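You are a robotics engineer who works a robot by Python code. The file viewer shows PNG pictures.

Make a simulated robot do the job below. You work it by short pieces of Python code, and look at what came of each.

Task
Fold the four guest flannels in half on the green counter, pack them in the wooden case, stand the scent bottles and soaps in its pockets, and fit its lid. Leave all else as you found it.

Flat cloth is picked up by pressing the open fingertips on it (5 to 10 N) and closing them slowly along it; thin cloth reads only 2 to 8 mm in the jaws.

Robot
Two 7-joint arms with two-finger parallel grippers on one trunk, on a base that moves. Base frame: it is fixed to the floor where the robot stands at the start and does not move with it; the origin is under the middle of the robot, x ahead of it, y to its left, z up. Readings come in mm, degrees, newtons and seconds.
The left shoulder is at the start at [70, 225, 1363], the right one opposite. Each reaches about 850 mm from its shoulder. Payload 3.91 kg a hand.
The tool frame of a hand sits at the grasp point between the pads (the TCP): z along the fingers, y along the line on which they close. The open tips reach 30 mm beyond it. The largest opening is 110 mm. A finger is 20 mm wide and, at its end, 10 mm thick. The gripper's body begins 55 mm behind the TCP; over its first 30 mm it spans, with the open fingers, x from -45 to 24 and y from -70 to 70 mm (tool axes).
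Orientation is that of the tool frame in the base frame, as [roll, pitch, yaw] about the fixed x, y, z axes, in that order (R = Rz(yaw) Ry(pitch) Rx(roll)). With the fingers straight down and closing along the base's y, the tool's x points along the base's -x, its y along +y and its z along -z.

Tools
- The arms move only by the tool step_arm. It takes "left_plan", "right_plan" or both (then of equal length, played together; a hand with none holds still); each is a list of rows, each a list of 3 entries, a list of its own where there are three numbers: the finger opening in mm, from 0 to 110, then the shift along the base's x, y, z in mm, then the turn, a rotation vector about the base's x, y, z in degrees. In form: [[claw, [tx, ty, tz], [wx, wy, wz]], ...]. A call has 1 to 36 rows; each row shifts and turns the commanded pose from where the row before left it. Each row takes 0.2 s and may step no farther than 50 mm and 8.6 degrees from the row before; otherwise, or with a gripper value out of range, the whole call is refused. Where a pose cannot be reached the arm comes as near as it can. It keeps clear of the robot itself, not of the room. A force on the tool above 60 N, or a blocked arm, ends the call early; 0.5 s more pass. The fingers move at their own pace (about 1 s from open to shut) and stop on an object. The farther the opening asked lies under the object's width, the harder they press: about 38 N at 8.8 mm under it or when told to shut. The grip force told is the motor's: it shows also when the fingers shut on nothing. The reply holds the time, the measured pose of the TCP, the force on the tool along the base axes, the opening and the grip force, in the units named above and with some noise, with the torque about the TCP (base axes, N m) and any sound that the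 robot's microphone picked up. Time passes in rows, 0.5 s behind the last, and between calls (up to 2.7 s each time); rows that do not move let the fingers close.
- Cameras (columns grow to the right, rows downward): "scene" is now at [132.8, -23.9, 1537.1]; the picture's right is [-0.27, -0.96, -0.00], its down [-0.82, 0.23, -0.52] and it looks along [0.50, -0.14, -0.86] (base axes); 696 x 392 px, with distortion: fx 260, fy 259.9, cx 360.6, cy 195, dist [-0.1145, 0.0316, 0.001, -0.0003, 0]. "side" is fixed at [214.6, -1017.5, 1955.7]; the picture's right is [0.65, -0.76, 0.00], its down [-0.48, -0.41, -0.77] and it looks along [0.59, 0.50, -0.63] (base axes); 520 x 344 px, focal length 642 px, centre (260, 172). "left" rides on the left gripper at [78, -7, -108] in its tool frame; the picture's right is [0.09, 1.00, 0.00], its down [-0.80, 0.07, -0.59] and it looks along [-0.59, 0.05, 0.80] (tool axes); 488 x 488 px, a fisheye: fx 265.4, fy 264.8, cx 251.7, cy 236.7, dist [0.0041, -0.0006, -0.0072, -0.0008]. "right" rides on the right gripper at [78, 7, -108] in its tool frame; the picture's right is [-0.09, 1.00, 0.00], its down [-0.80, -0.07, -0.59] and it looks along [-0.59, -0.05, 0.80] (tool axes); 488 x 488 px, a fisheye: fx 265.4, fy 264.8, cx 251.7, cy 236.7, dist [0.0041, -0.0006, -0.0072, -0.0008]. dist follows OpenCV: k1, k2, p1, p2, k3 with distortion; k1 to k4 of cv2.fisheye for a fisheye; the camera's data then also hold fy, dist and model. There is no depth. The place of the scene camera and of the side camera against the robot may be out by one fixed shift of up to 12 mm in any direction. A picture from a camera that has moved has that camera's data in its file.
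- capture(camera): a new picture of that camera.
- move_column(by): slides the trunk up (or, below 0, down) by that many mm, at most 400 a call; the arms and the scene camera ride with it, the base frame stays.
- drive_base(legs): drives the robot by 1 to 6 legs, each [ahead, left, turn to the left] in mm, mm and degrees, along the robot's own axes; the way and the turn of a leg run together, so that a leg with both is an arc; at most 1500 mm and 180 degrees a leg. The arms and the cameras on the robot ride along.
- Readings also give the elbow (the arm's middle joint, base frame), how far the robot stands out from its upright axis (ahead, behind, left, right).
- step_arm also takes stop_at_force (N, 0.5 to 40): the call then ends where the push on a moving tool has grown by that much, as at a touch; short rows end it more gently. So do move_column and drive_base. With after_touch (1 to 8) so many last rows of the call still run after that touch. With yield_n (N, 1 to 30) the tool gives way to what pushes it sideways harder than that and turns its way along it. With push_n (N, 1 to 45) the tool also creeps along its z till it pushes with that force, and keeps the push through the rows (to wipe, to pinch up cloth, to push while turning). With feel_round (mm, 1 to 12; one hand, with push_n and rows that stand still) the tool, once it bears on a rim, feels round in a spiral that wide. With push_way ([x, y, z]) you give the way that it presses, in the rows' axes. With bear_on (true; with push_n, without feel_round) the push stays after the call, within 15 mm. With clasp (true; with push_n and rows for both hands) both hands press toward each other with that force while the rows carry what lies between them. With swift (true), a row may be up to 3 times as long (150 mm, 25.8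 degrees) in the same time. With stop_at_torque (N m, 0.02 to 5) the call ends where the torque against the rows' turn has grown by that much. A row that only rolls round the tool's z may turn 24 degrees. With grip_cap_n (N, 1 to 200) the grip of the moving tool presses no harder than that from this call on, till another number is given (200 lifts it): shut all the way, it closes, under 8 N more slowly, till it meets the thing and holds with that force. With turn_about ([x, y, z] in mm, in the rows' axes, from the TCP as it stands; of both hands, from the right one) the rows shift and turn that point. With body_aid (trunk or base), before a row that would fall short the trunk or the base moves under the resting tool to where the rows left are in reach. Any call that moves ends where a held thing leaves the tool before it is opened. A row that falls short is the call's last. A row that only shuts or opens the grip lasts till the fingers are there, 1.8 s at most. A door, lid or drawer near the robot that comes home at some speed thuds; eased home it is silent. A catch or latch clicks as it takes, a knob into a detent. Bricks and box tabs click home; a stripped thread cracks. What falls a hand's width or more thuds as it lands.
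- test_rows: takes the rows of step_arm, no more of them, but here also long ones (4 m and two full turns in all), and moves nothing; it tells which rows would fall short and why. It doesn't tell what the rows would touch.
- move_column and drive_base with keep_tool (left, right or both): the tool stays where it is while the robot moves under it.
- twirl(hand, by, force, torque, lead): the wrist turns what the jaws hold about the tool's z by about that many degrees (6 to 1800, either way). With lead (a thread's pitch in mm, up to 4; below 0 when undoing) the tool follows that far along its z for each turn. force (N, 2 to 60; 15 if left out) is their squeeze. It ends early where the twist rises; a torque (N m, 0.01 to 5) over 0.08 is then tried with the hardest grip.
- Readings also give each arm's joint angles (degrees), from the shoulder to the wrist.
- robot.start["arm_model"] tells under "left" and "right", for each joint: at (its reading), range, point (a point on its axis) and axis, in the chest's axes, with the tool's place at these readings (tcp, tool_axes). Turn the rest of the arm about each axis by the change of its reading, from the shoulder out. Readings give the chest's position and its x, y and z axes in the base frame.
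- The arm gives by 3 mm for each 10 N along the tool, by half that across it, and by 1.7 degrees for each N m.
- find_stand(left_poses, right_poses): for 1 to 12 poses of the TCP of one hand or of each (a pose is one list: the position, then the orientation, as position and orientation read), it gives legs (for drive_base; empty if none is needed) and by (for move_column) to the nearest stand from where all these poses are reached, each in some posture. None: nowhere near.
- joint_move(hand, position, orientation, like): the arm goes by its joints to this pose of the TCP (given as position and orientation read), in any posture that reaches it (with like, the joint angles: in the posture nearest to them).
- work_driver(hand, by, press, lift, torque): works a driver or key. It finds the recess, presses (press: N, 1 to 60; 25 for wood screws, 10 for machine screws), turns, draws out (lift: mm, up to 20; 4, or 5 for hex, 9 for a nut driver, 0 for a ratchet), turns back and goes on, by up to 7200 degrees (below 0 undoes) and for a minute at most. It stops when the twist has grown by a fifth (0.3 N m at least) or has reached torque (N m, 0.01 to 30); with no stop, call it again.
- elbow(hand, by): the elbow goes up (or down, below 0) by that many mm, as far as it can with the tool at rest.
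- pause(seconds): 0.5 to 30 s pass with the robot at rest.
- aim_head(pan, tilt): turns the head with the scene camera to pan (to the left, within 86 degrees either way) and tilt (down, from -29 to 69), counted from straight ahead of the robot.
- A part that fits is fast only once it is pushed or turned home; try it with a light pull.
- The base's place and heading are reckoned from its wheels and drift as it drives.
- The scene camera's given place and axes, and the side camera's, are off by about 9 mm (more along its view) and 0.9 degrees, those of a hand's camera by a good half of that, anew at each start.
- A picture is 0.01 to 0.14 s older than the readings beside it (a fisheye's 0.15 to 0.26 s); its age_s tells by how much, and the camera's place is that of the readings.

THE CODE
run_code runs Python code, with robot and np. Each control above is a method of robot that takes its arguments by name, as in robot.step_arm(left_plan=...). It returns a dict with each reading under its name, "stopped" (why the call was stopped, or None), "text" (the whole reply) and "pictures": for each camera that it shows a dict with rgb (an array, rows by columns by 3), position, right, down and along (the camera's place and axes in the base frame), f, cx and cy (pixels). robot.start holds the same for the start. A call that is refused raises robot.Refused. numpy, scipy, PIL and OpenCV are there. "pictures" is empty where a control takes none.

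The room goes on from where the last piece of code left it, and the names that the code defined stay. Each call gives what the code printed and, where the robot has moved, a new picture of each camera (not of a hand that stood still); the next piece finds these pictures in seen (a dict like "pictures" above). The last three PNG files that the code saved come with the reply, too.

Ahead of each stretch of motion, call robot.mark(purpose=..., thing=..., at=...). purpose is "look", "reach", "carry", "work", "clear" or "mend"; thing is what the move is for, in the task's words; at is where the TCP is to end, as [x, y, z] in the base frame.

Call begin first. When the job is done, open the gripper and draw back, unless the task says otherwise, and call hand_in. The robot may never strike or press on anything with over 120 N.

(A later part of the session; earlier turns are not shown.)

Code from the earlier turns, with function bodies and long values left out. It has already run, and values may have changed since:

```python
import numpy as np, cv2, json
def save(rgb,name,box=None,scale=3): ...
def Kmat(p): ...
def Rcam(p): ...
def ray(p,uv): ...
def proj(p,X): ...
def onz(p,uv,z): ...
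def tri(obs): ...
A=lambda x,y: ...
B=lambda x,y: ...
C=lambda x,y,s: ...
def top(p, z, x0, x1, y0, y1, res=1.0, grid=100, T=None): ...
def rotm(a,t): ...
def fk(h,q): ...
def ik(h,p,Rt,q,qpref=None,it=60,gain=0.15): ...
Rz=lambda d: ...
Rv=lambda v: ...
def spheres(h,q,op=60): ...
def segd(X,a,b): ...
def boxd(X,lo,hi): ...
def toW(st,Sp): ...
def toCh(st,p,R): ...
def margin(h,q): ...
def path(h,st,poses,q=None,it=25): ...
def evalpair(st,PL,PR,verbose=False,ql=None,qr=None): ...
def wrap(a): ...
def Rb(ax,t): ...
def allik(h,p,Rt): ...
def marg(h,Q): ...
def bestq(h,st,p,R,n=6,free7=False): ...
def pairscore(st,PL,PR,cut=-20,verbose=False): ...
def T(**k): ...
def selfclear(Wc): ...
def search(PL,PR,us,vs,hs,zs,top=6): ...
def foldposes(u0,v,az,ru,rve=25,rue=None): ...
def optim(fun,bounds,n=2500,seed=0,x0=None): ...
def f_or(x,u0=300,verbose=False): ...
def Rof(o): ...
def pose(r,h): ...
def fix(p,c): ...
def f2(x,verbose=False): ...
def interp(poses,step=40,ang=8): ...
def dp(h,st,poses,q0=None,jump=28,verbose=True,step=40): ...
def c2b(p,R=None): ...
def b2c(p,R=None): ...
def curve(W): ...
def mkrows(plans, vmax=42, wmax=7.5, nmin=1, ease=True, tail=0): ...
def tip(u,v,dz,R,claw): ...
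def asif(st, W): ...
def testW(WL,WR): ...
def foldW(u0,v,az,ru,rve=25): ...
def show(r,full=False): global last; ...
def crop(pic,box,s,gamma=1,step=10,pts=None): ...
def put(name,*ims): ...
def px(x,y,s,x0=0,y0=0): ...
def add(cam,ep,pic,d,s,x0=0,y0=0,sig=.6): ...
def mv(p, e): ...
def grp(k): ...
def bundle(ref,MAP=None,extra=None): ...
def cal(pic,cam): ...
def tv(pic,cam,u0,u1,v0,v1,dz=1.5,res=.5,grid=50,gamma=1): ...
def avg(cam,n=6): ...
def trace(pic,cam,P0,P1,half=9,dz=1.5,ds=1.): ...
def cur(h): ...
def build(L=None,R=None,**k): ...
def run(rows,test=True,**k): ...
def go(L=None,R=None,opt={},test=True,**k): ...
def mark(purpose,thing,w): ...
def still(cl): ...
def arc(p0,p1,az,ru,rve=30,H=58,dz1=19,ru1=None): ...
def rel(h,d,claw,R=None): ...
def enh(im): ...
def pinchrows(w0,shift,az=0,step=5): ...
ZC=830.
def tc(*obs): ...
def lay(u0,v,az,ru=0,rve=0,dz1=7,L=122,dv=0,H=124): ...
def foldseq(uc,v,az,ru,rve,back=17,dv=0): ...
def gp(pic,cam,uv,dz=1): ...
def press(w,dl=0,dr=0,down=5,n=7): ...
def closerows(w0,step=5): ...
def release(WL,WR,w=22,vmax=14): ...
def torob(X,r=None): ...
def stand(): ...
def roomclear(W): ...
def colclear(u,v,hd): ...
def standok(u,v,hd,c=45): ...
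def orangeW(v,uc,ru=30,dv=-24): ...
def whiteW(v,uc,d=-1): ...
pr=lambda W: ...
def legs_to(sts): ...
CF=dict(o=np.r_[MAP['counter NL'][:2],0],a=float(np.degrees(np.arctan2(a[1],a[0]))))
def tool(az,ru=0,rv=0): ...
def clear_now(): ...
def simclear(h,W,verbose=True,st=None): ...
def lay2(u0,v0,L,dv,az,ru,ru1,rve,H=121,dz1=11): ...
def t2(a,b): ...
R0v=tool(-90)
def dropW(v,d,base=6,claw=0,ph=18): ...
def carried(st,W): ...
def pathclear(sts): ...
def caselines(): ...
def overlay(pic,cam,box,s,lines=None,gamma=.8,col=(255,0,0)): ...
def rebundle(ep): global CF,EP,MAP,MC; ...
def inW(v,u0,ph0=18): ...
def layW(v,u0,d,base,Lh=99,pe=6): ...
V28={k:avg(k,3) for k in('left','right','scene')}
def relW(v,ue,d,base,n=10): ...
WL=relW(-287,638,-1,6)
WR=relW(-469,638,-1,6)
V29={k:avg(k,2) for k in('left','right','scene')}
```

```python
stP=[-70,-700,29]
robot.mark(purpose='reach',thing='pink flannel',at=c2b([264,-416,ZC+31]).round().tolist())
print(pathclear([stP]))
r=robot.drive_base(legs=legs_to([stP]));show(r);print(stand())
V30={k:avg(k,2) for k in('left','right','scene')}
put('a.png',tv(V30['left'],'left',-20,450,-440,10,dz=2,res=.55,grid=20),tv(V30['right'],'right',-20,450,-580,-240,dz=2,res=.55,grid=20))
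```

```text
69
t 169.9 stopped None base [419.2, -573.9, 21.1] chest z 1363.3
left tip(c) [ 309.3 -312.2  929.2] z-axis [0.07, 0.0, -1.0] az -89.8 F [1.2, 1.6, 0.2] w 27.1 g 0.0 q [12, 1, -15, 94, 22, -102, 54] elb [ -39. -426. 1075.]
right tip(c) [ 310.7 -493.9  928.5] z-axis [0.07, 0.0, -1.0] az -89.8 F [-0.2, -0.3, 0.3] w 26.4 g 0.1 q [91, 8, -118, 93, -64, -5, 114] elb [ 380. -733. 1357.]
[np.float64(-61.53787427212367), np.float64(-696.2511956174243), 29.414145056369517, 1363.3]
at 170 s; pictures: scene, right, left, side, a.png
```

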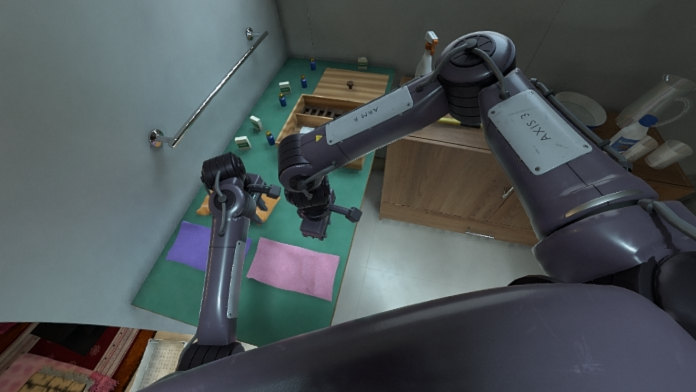

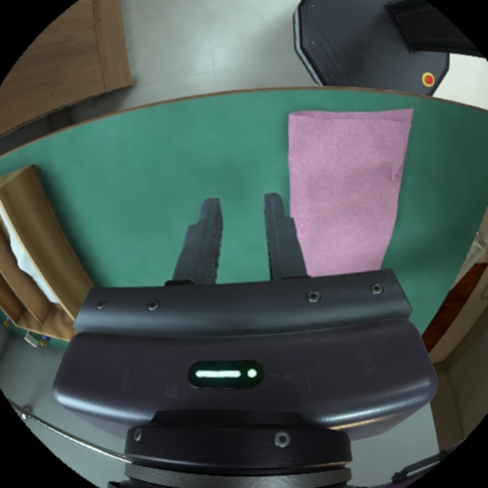

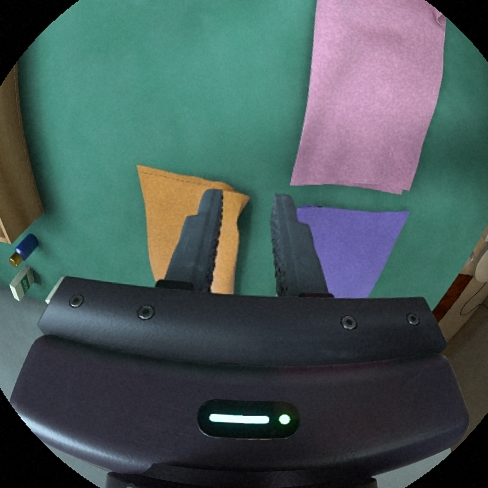

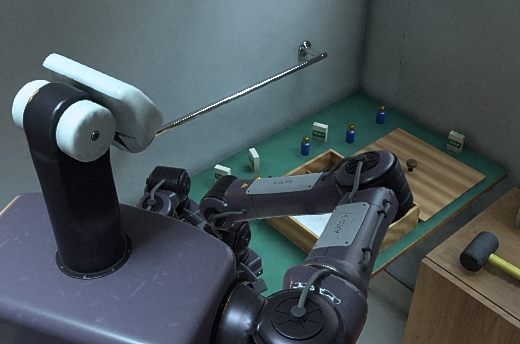

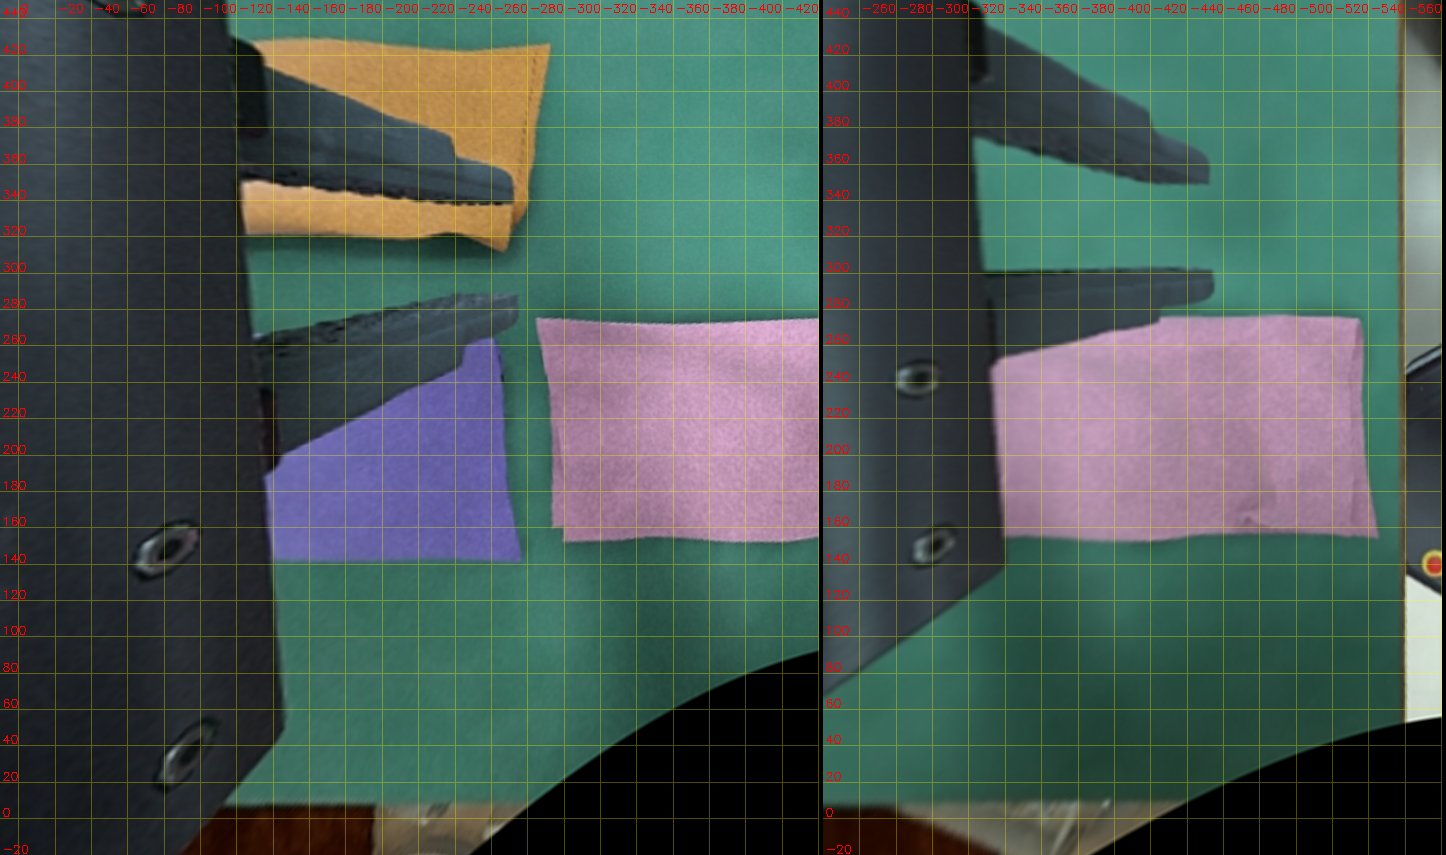

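```python
import inspect
print(stand(), CF)
```

```text
[np.float64(-61.53787427212367), np.float64(-696.2511956174243), 29.414145056369517, 1363.3] {'o': array([580.8, 106.1,   0. ]), 'a': -8.314145056369515}
at 170 s; pictures: none, as the robot has not moved
```

```python
V31={c:avg(c,4) for c in('left','right','scene')}
for h in('left','right'):
    p,R,c=cur(h);print(h,(p+30*R[:,2]-[0,0,ZC]).round(1),c)
put('a.png',tv(V31['left'],'left',120,460,-560,-240,dz=4,res=.5),tv(V31['right'],'right',120,460,-560,-240,dz=4,res=.5))
put('b.png',tv(V31['scene'],'scene',0,900,-600,0,dz=4,res=.75))
put('c.png',V31['left']['rgb'].astype('uint8'),V31['right']['rgb'].astype('uint8'))
```

```text
left [ 309.3 -312.2   99.2] 26.0
right [ 310.7 -493.9   98.5] 26.0
at 170 s; pictures: a.png, b.png, c.png
```

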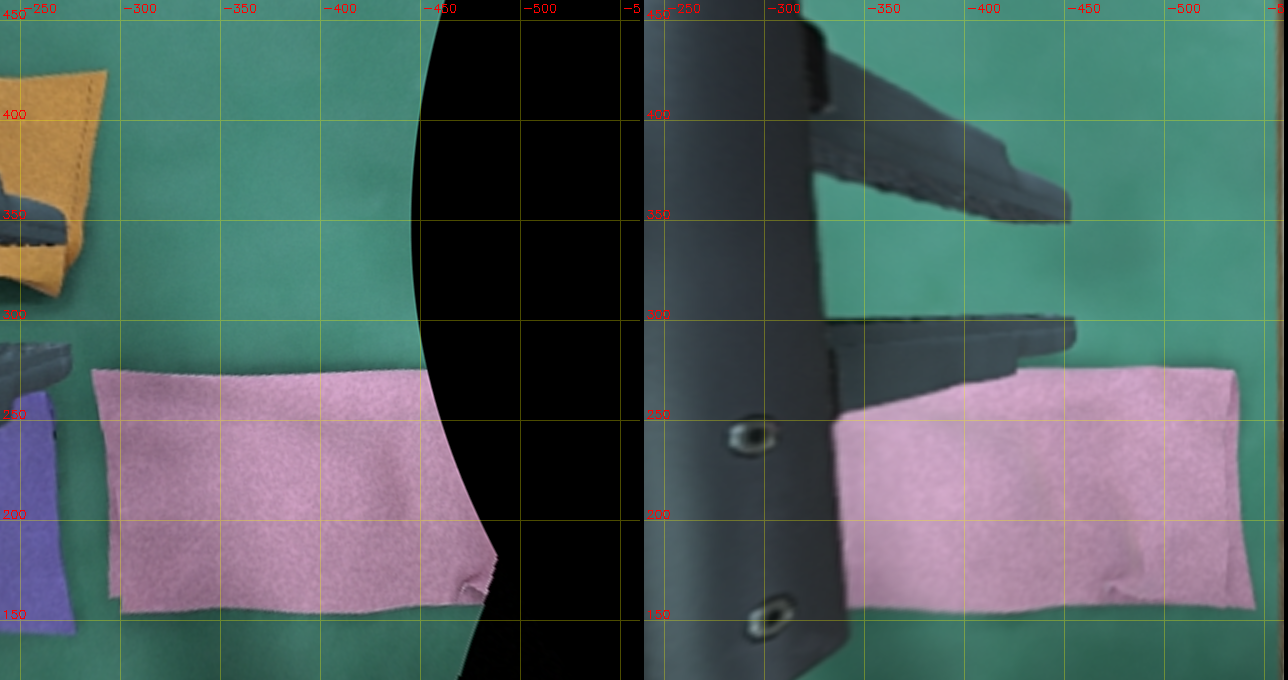

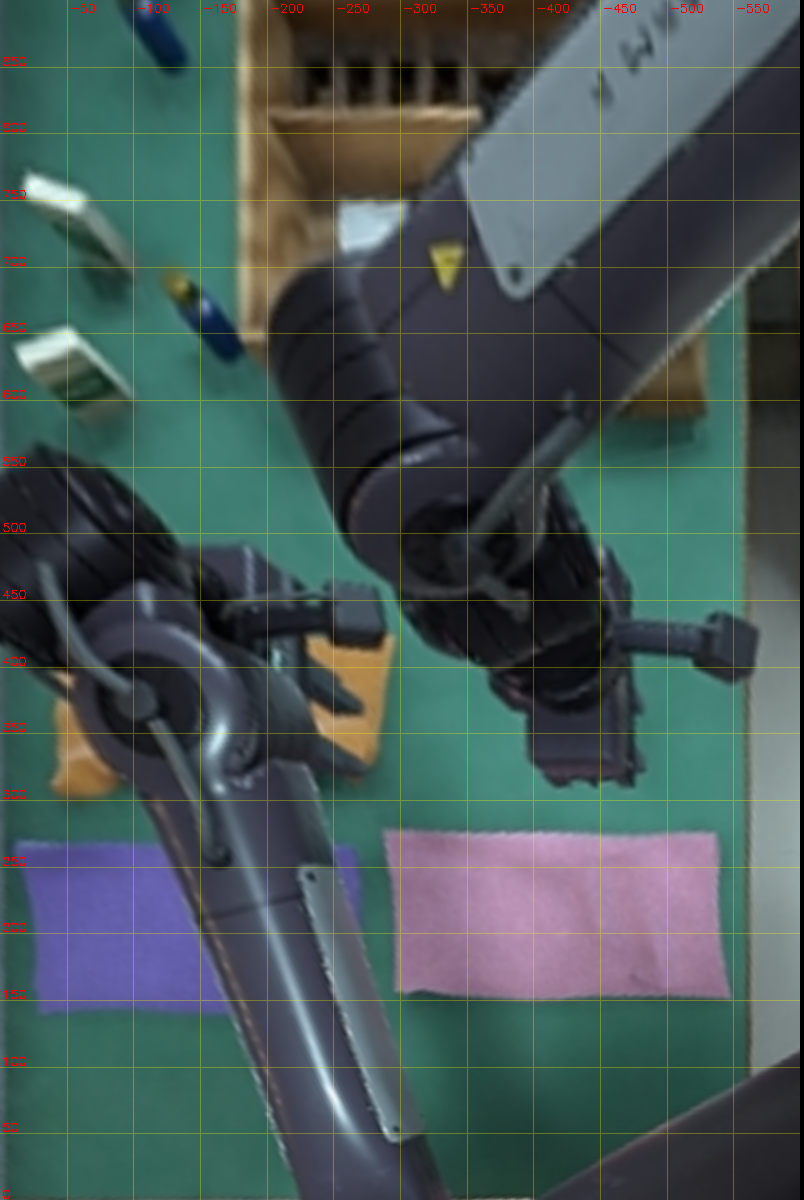

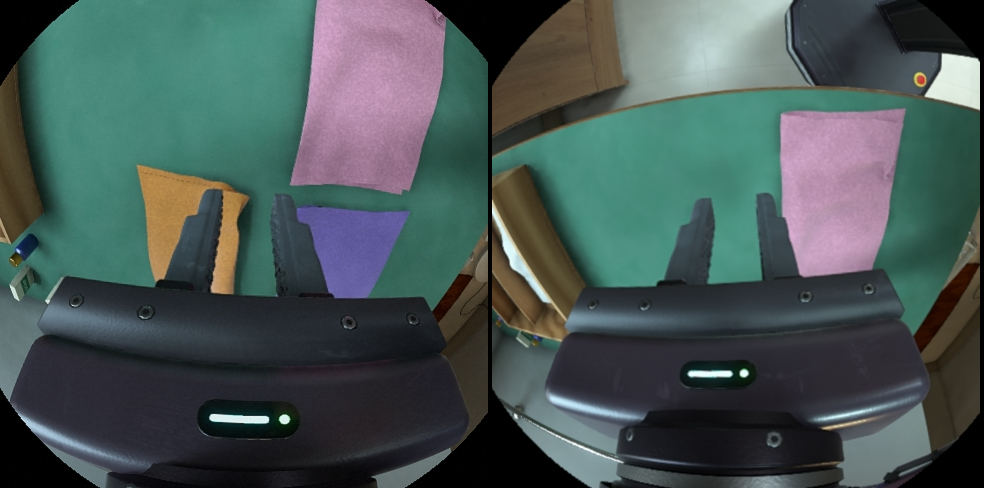

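```python
def pinchrows(w0,shift,az=0,step=5):
    ws=list(np.arange(w0-step,9,-step))+[0];d=c2b([np.cos(np.radians(az)),np.sin(np.radians(az)),0])-c2b([0,0,0]);out=[];prev=w0
    for w in ws:
        f=(prev-max(w,2.5))/(w0-2.5);prev=max(w,2.5)
        out.append([float(w),(d*shift*f).round(3).tolist(),[0,0,0]])
        if abs(shift)>0:out.append([float(w),(d*0.001).tolist(),[0,0,0]])
    return out+still([0,0,0])
Rp=tool(-90,0,-3)
WL=[tip(272,-321,45,tool(-90,0,-1),30),tip(264,-322,20,Rp,30),tip(264,-322,6,Rp,30)]
WR=[tip(275,-503,45,tool(-90,0,-1),30),tip(267,-504,20,Rp,30),tip(267,-504,6,Rp,30)]
mark('reach','pink flannel',WL[-1])
r=go(WL,WR,vmax=25)
if r:
    r=press(30,0,0,down=3,n=5)
    for h in('left','right'):
        p,R,c=cur(h);print(h,(p+30*R[:,2]-[0,0,ZC]).round(1),c)
```

```text
rows 5
t 171.5 stopped None base [419.2, -573.9, 21.1] chest z 1362.8
left tip(c) [ 264.1 -322.8  835.6] z-axis [-0.05, -0.0, -1.0] az -89.9 F [0.0, 1.7, 0.7] w 30.1 g 0.2 q [6, 1, -15, 85, 22, -94, 54] elb [ -65. -440. 1067.]
right tip(c) [ 266.8 -504.5  836.2] z-axis [-0.05, 0.0, -1.0] az -89.8 F [-0.4, -0.7, -0.2] w 29.4 g 0.0 q [79, 5, -122, 85, -54, -6, 109] elb [ 367. -726. 1293.]
  > left joints allow a turn about the tool's z of: [90.0, -170.0]
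  > right joints allow a turn about the tool's z of: [80.0, -300.0]
t 172.9 stopped None base [419.2, -573.9, 21.1] chest z 1362.8
left tip(c) [ 263.8 -322.5  831.5] z-axis [-0.05, -0.0, -1.0] az -89.9 F [-0.6, 1.4, 5.3] w 30.1 g 0.0 q [7, 0, -15, 84, 22, -94, 54] elb [ -64. -441. 1067.]
right tip(c) [ 267.4 -503.7  831.4] z-axis [-0.05, 0.0, -1.0] az -89.9 F [-1.3, -1.2, 6.2] w 29.3 g 0.1 q [78, 5, -123, 84, -54, -6, 108] elb [ 366. -725. 1290.]
  > left joints allow a turn about the tool's z of: [310.0, -170.0]
  > right joints allow a turn about the tool's z of: [90.0, -300.0]
left [ 263.8 -322.5    1.5] 30
right [ 267.4 -503.7    1.4] 30
at 173 s; pictures: scene, right, left, side
```

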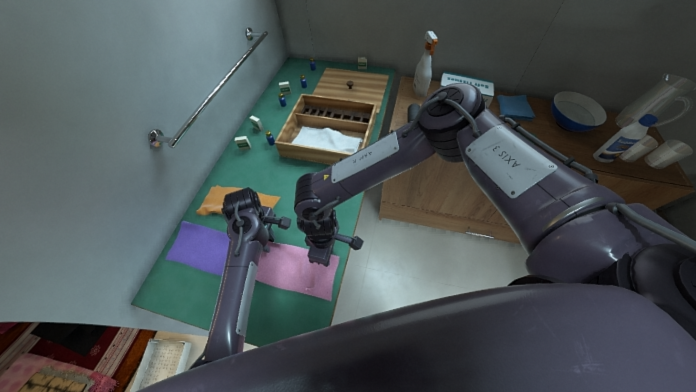

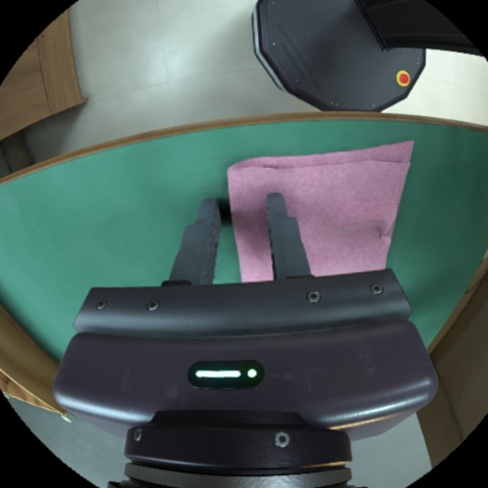

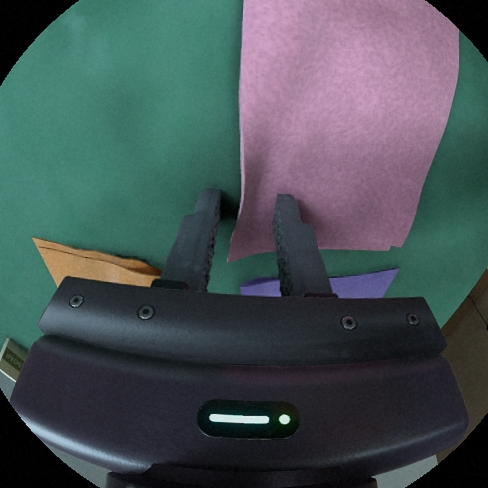

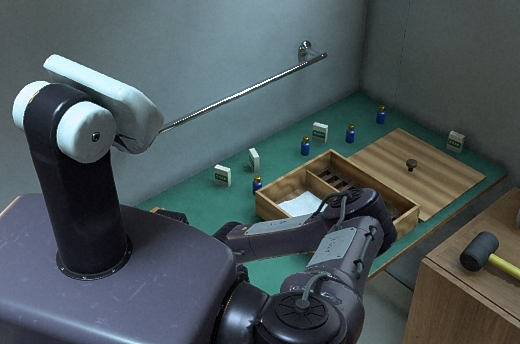

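```python
mark('reach','pink flannel',tip(253,-322,1.5,Rp,0))
r=run(dict(left_plan=pinchrows(30,-12),right_plan=pinchrows(30,-12)),test=False,push_n=5,push_way=[0,0,-1])
```

```text
t 175.7 stopped None base [419.2, -573.9, 21.1] chest z 1362.8
left tip(c) [ 254.9 -323.1  832. ] z-axis [-0.05, 0.0, -1.0] az -90.2 F [4.0, 0.1, 5.9] w 4.6 g 10.6 q [5, 1, -14, 87, 22, -94, 53] elb [ -74. -442. 1066.]
right tip(c) [ 257.3 -503.8  832.1] z-axis [-0.05, 0.01, -1.0] az -90.0 F [2.6, -0.8, 3.7] w 2.9 g 11.5 q [78, 5, -122, 85, -55, -7, 110] elb [ 365. -723. 1288.]
  > left joints allow a turn about the tool's z of: [310.0, -170.0]
  > right joints allow a turn about the tool's z of: [90.0, -300.0]
at 176 s; pictures: scene, right, left, side
```

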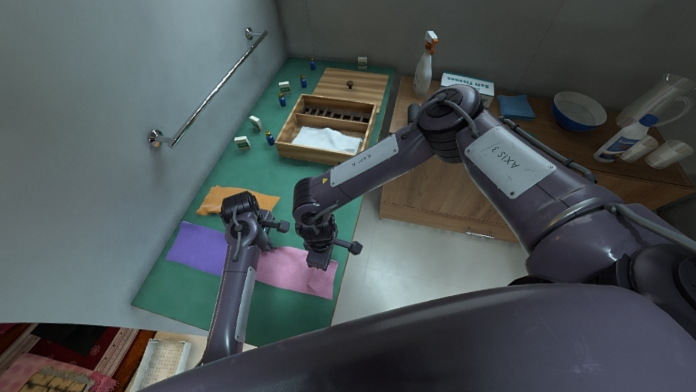

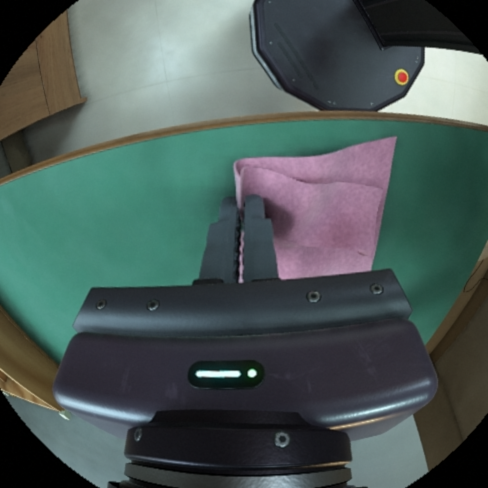

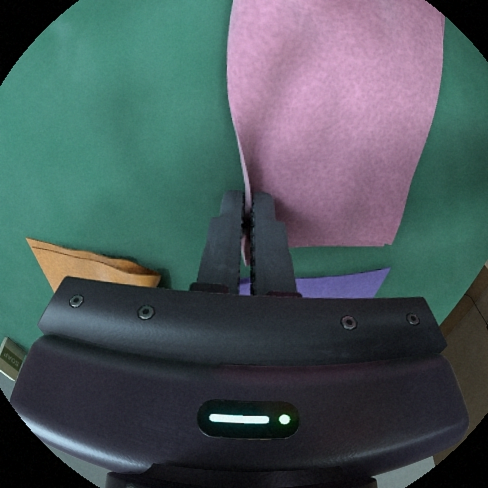

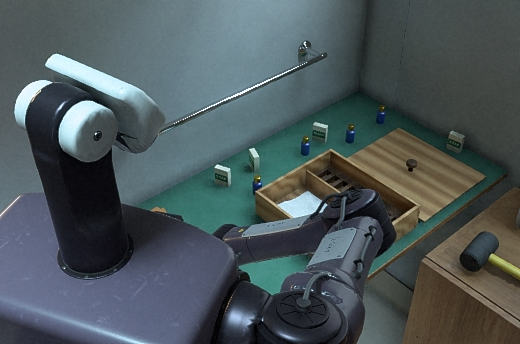

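```python
stD=[255,-672,29]
cL=carried(stD,[tip(580,-287,188,tool(-90,0,18),0)]);cR=carried(stD,[tip(580,-468.5,188,tool(-90,0,18),0)])
print(cL[0][0],cR[0][0])
WL=[tip(253,-322.5,14,Rp,0),tip(238,-321,65,tool(-90,0,3),0),tip(238,-316,125,tool(-90,0,10),0)]+cL
WR=[tip(255,-504,14,Rp,0),tip(239,-502.5,65,tool(-90,0,3),0),tip(239,-497.5,125,tool(-90,0,10),0)]+cR
mark('carry','pink flannel',WL[-1])
r=go(WL,WR,vmax=28,tail=2)
```

```text
[ 251.4 -309.  1046.5] [ 252.7 -490.5 1046.5]
rows 10
t 178.9 stopped None base [419.2, -573.9, 21.1] chest z 1362.9
left tip(c) [ 257.3 -307.9 1015.8] z-axis [0.3, -0.0, -0.95] az -89.5 F [0.2, 0.3, -0.9] w 2.2 g 38.4 q [0, -1, -6, 120, 23, -106, 46] elb [ -90. -460. 1063.]
right tip(c) [ 260.4 -490.3 1016.4] z-axis [0.31, -0.01, -0.95] az -89.9 F [0.0, 2.1, -0.6] w 2.5 g 10.2 q [107, -6, -116, 107, -73, -3, 140] elb [ 331. -675. 1442.]
  > left joints allow a turn about the tool's z of: [20.0, -150.0]
  > right joints allow a turn about the tool's z of: [30.0, -140.0]
at 179 s; pictures: scene, right, left, side
```

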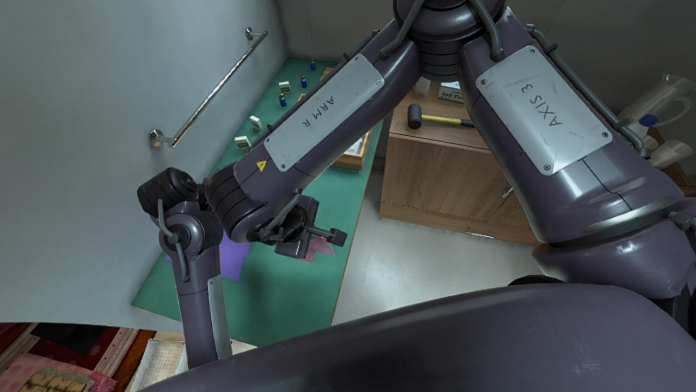

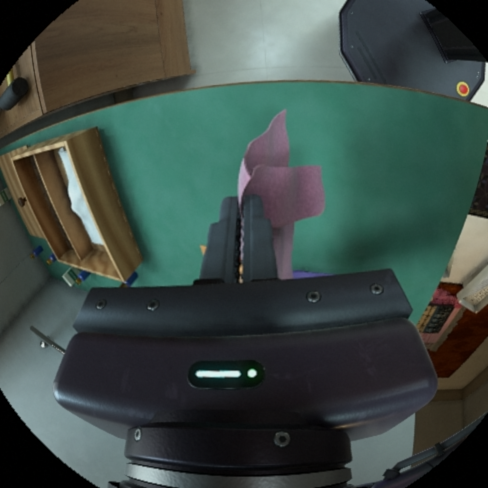

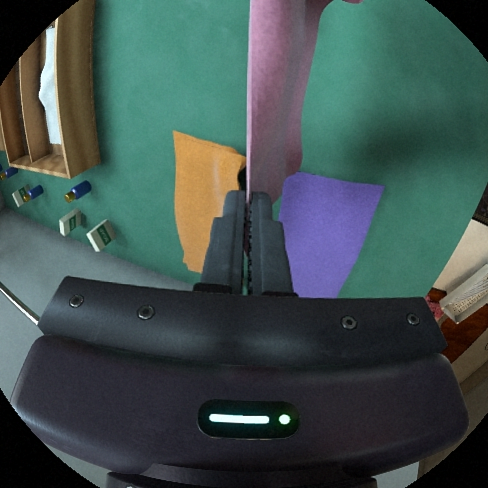

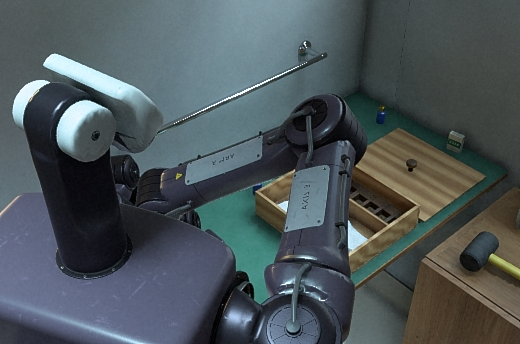

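```python
V32={c:avg(c,4) for c in('left','right','scene')}
put('a.png',crop(V32['right'],(170,80,370,300),4,.8),crop(V32['left'],(200,0,400,220),4,.8))
put('b.png',crop(V32['scene'],(200,170,380,300),6,.7))
```

```text
at 181 s; pictures: a.png, b.png
```

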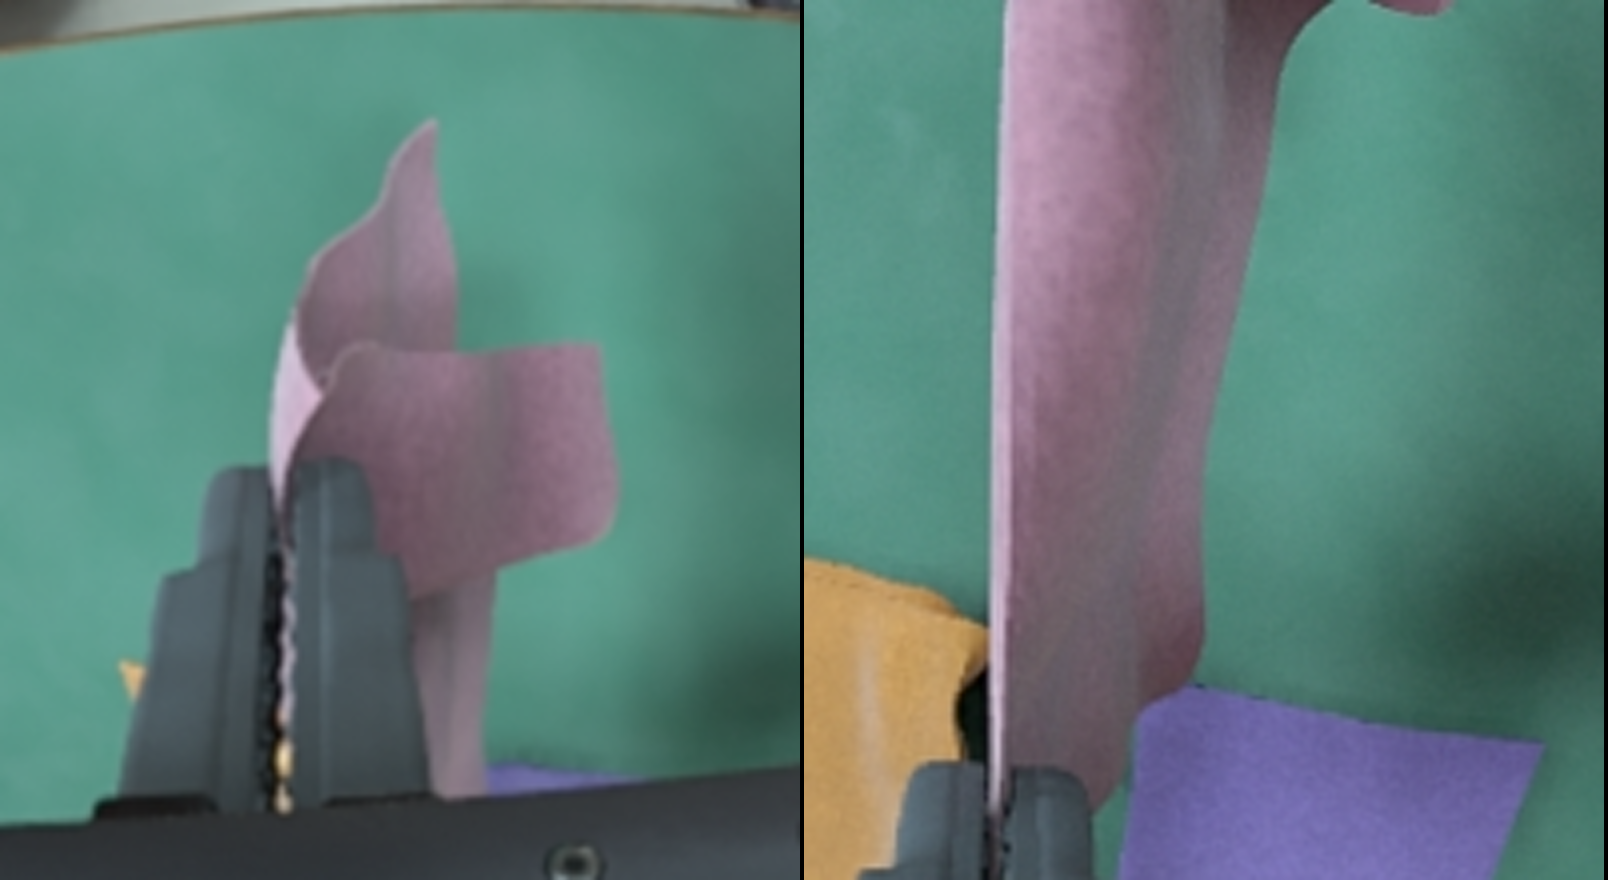

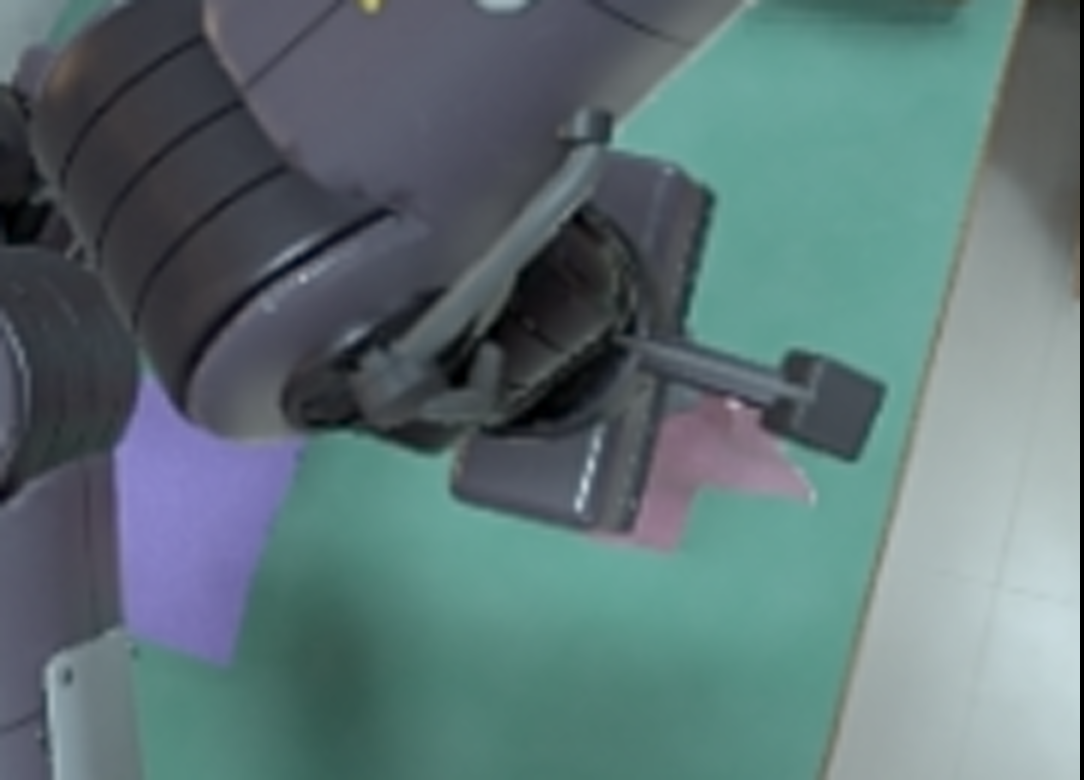

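```python
legs=legs_to([stD]);print(legs,colclear(*stD))
robot.mark(purpose='carry',thing='pink flannel',at=c2b([580,-378,ZC+216]).round().tolist())
r=robot.drive_base(legs=legs);show(r);print(stand())
V33={c:avg(c,4) for c in('left','right','scene')}
put('a.png',overlay(V33['left'],'left',(0,0,488,320),2),overlay(V33['right'],'right',(0,0,488,320),2))
```

```text
[[288.1, -133.3, -0.41]] 68.69495254239689
t 183.7 stopped None base [731.2, -592.2, 20.4] chest z 1362.9
left tip(c) [ 570.4 -285.8 1016.6] z-axis [0.31, -0.01, -0.95] az -89.8 F [0.1, -0.2, -0.3] w 2.2 g 38.2 q [0, -1, -6, 121, 23, -106, 46] elb [ 224. -437. 1063.]
right tip(c) [ 572.3 -468.9 1017.2] z-axis [0.31, -0.01, -0.95] az -90.1 F [1.4, 1.3, -1.0] w 2.5 g 9.6 q [107, -6, -116, 107, -73, -3, 140] elb [ 647. -655. 1442.]
[np.float64(249.8292322868895), np.float64(-669.2435123945304), 28.714145056369514, 1362.9]
at 185 s; pictures: scene, right, left, side, a.png
```

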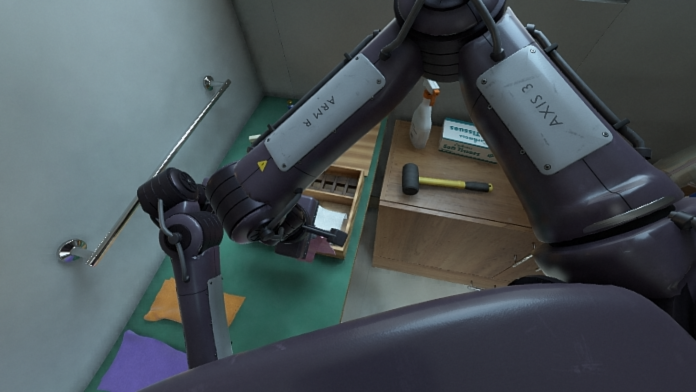

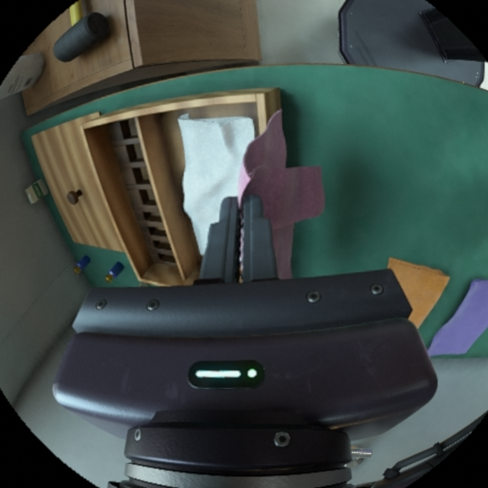

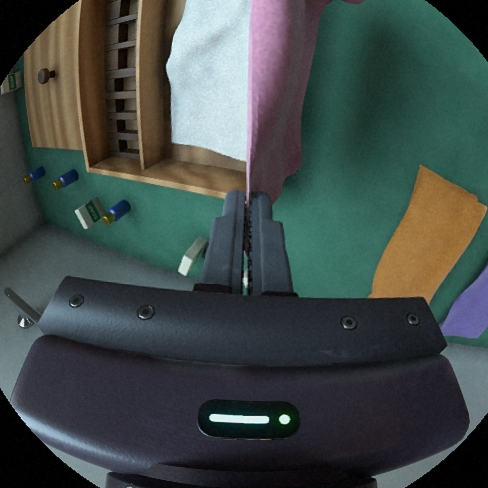

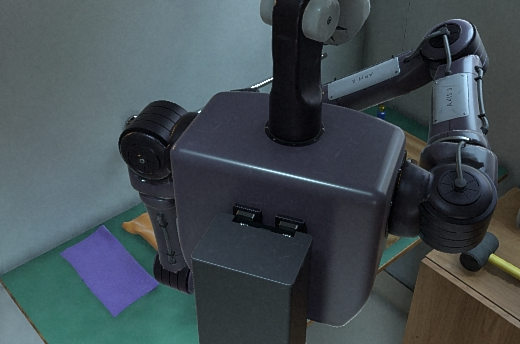

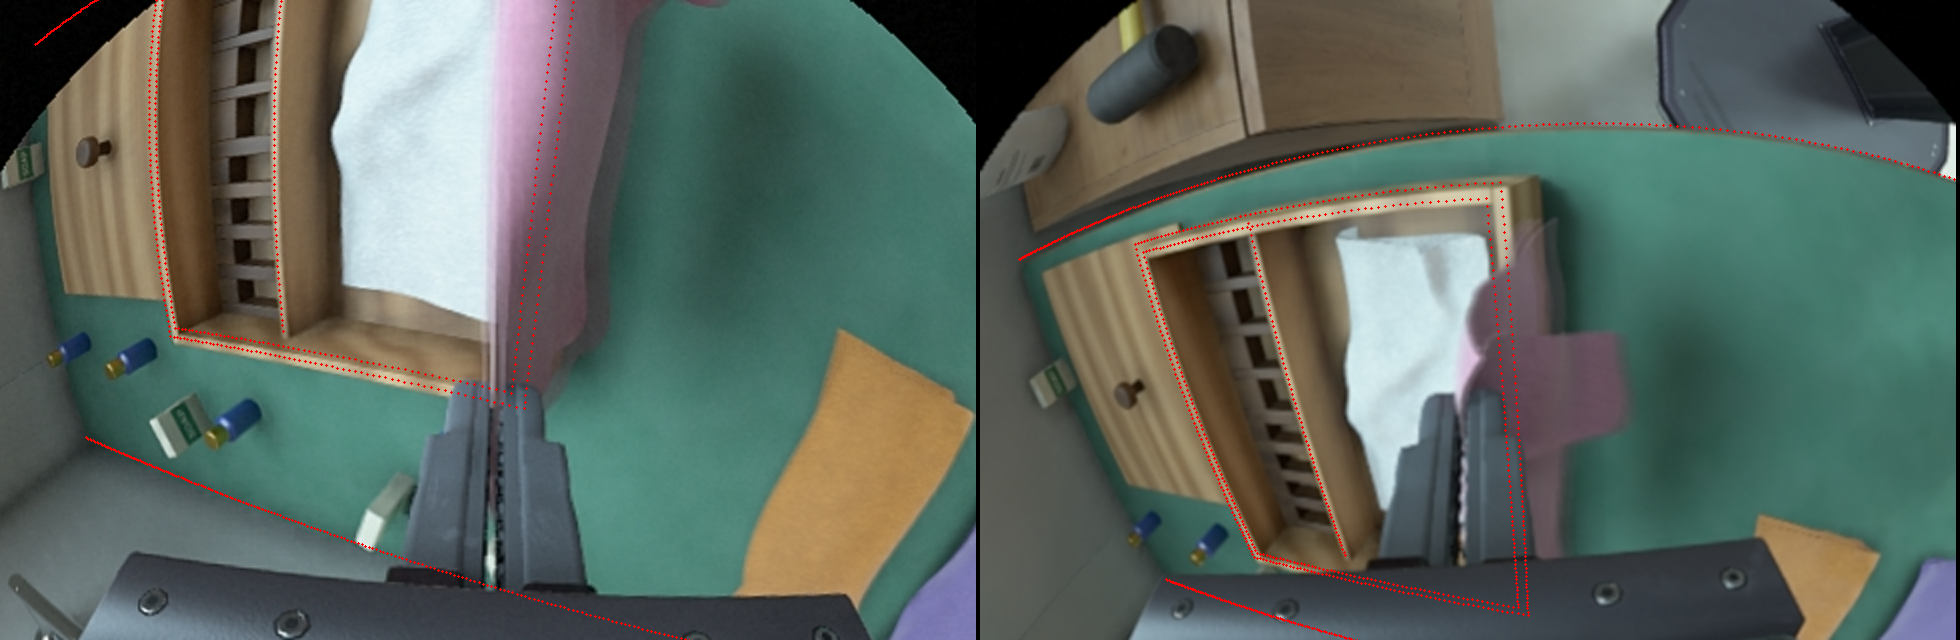

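```python
W33={c:avg(c,3) for c in('left','right','scene')}
put('a.png',crop(W33['right'],(170,80,370,300),4,.8),crop(W33['left'],(200,0,400,220),4,.8))
put('b.png',crop(W33['scene'],(260,190,380,290),8,.7))
for cam,uv in(('left',(300,170)),('left',(303,100)),('left',(318,10)),('right',(283,110)),('right',(320,167)),('right',(324,210)),('right',(292,250))):
    print(cam,uv,[gp(W33[cam],cam,uv,dz) for dz in(85,100,120)])
```

```text
left (300, 170) [array([ 555.8, -276.7]), array([ 554.5, -282.2]), array([ 552.8, -289.6])]
left (303, 100) [array([ 563.1, -339.2]), array([ 561.4, -340.5]), array([ 559.1, -342.4])]
left (318, 10) [array([ 560.9, -418.9]), array([ 559.3, -414.9]), array([ 557.2, -409.7])]
right (283, 110) [array([ 567., -513.]), array([ 564. , -515.5]), array([ 560. , -518.9])]
right (320, 167) [array([ 533.9, -459.6]), array([ 533. , -465.6]), array([ 531.8, -473.5])]
right (324, 210) [array([ 527.8, -413.1]), array([ 527.3, -422. ]), array([ 526.7, -433.9])]
right (292, 250) [array([ 561. , -355.5]), array([ 558.4, -368.1]), array([ 554.9, -384.8])]
at 187 s; pictures: a.png, b.png
```

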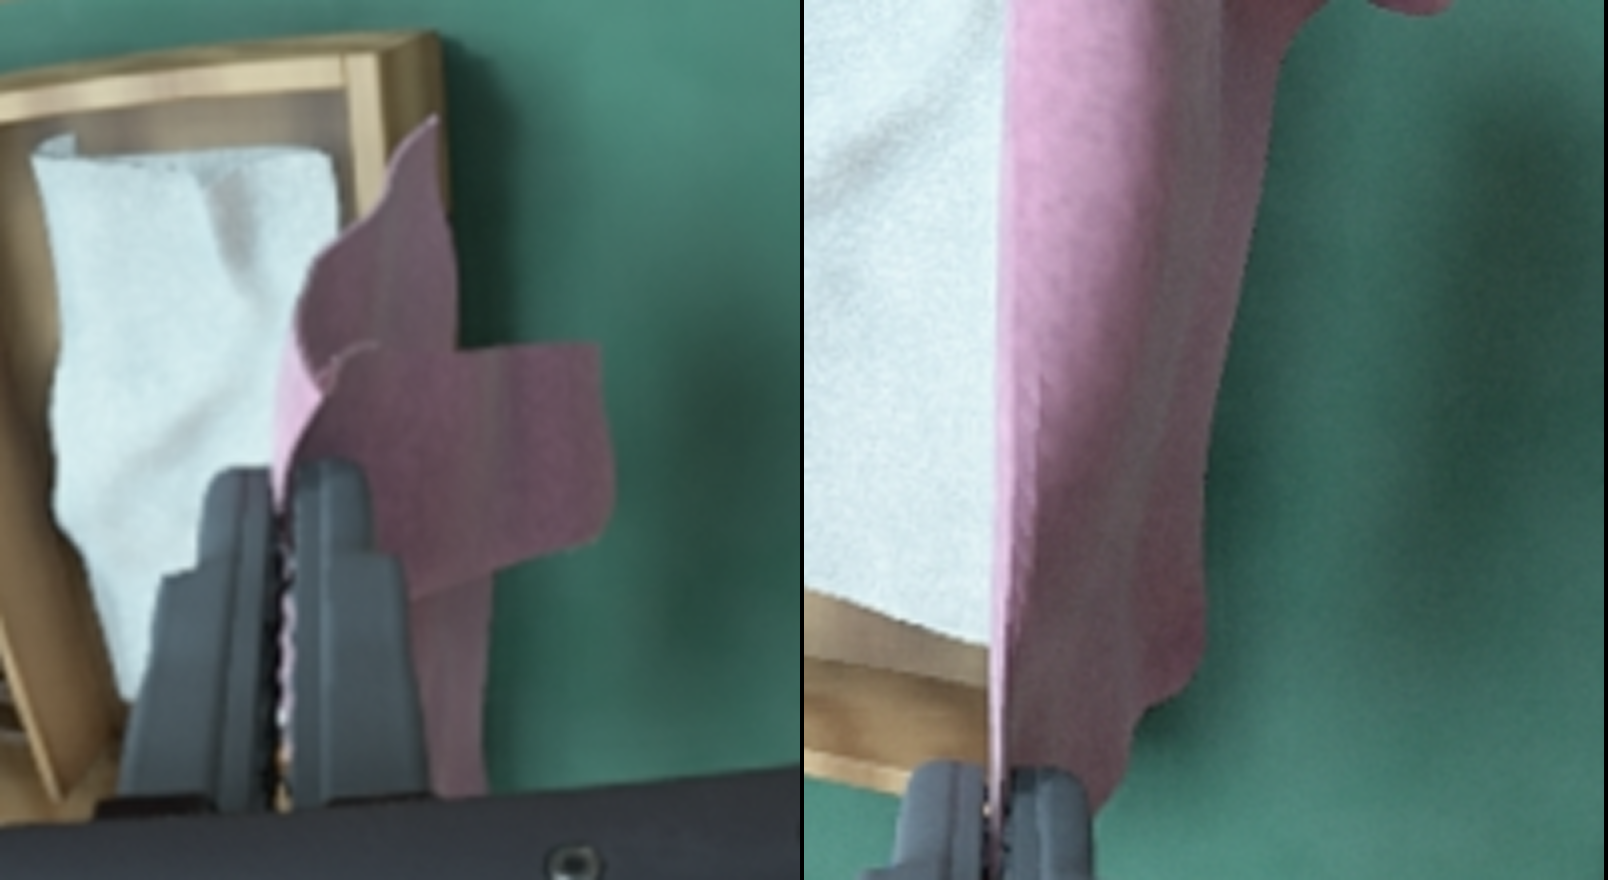

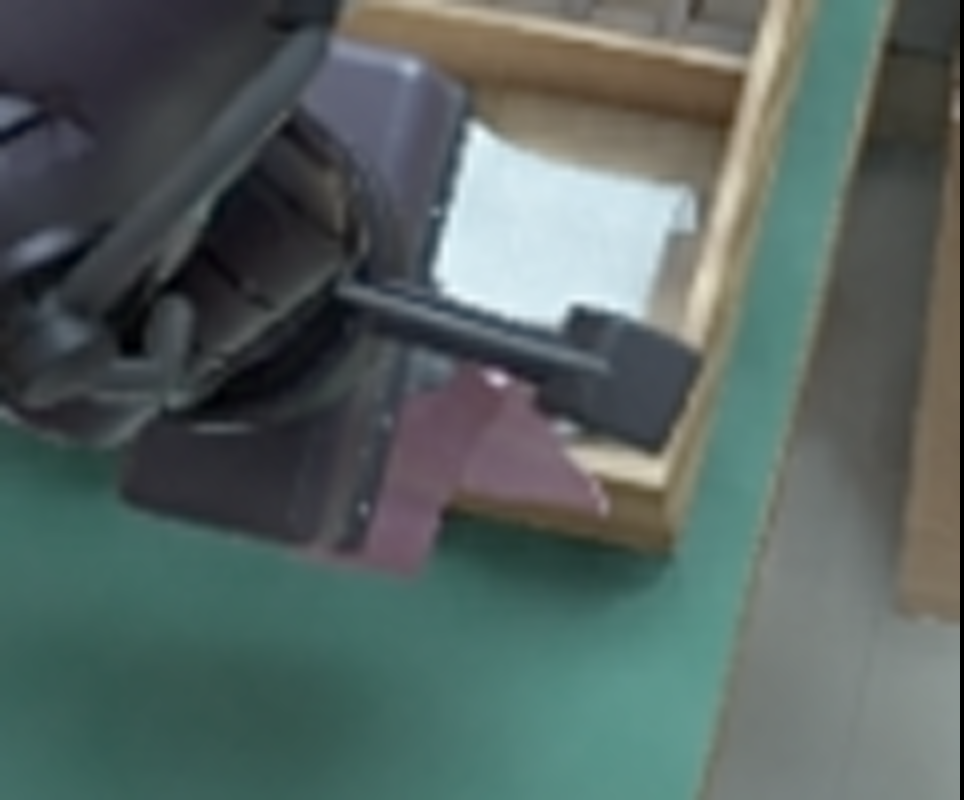

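```python
def fwdW(v,base,u0=621,ue=720,Lh=100):
    return [tip(u0-14,v,186,tool(-90,0,18),0),tip(u0+3,v,165,tool(-90,0,15),0),tip(u0,v,128,tool(-90,0,10),0),tip(u0+1,v,base+Lh+3,tool(-90,0,8),0),
            tip(u0+20,v,base+Lh-10,tool(-90,0,5),0),tip(u0+52,v,base+Lh*.58,tool(-90,0,1),0),tip(ue-13,v,base+22,tool(-90,0,-4),0),tip(ue,v,base+11,tool(-90,0,-4),0)]
WL=fwdW(-285,9);WR=fwdW(-466.5,9)
simclear('left',WL);simclear('right',WR)
mark('carry','pink flannel',WL[-1])
r=go(WL,WR,vmax=17,tail=1)
```

```text
left wall,rail,back,counter [235. 164. 434.  99.] err 0.0 q [ 39. -10. -11.  40.  18. -84.  58.]
right wall,rail,back,counter [413. 345. 434.  99.] err 0.0 q [  81.    4. -127.   60.  -53.   14.   91.]
rows 19
t 191.5 stopped None base [731.4, -592.3, 20.4] chest z 1363.2
left tip(c) [ 722.7 -284.6  849.1] z-axis [-0.07, 0.0, -1.0] az -90.0 F [-0.6, 0.9, -0.1] w 2.2 g 38.4 q [37, -9, -12, 44, 18, -86, 58] elb [ 399. -395. 1140.]
right tip(c) [ 722.7 -466.3  849.4] z-axis [-0.07, 0.0, -1.0] az -90.0 F [-0.2, -0.4, 0.3] w 2.5 g 9.8 q [82, 4, -126, 62, -53, 13, 92] elb [ 684. -700. 1311.]
  > left joints allow a turn about the tool's z of: [310.0, -60.0]
  > right joints allow a turn about the tool's z of: [180.0, -280.0]
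at 192 s; pictures: scene, right, left, side
```

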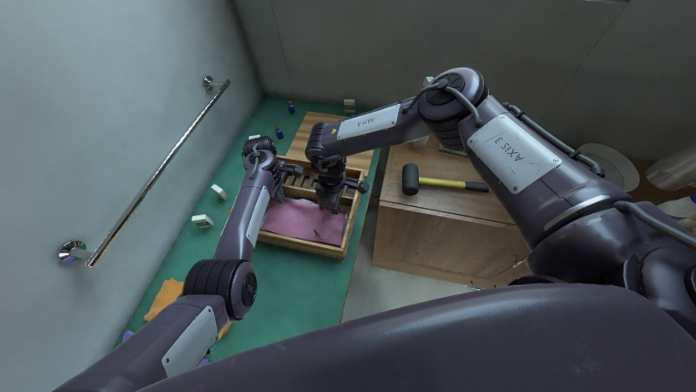

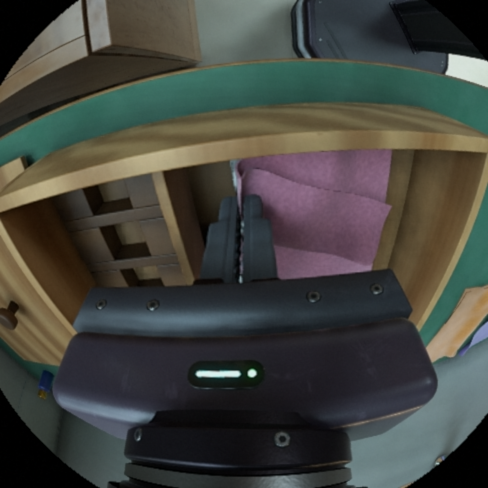

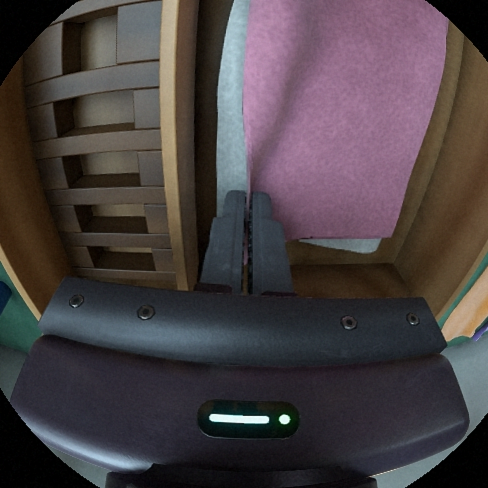

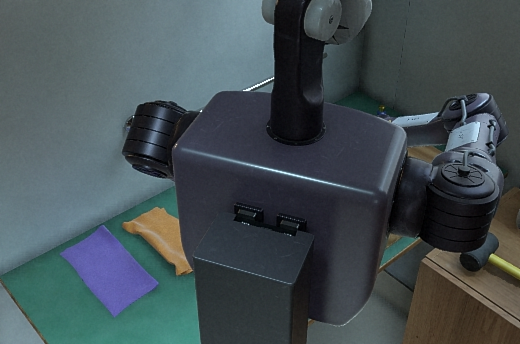

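```python
V34={c:avg(c,4) for c in('left','right','scene')}
put('a.png',crop(V34['right'],(210,130,420,300),5,.7))
put('b.png',crop(V34['scene'],(250,180,360,260),10,.7))
put('c.png',tv(V34['left'],'left',590,770,-530,-230,dz=11,res=.35,gamma=.7),tv(V34['right'],'right',590,770,-530,-230,dz=11,res=.35,gamma=.7))
```

```text
at 192 s; pictures: a.png, b.png, c.png
```

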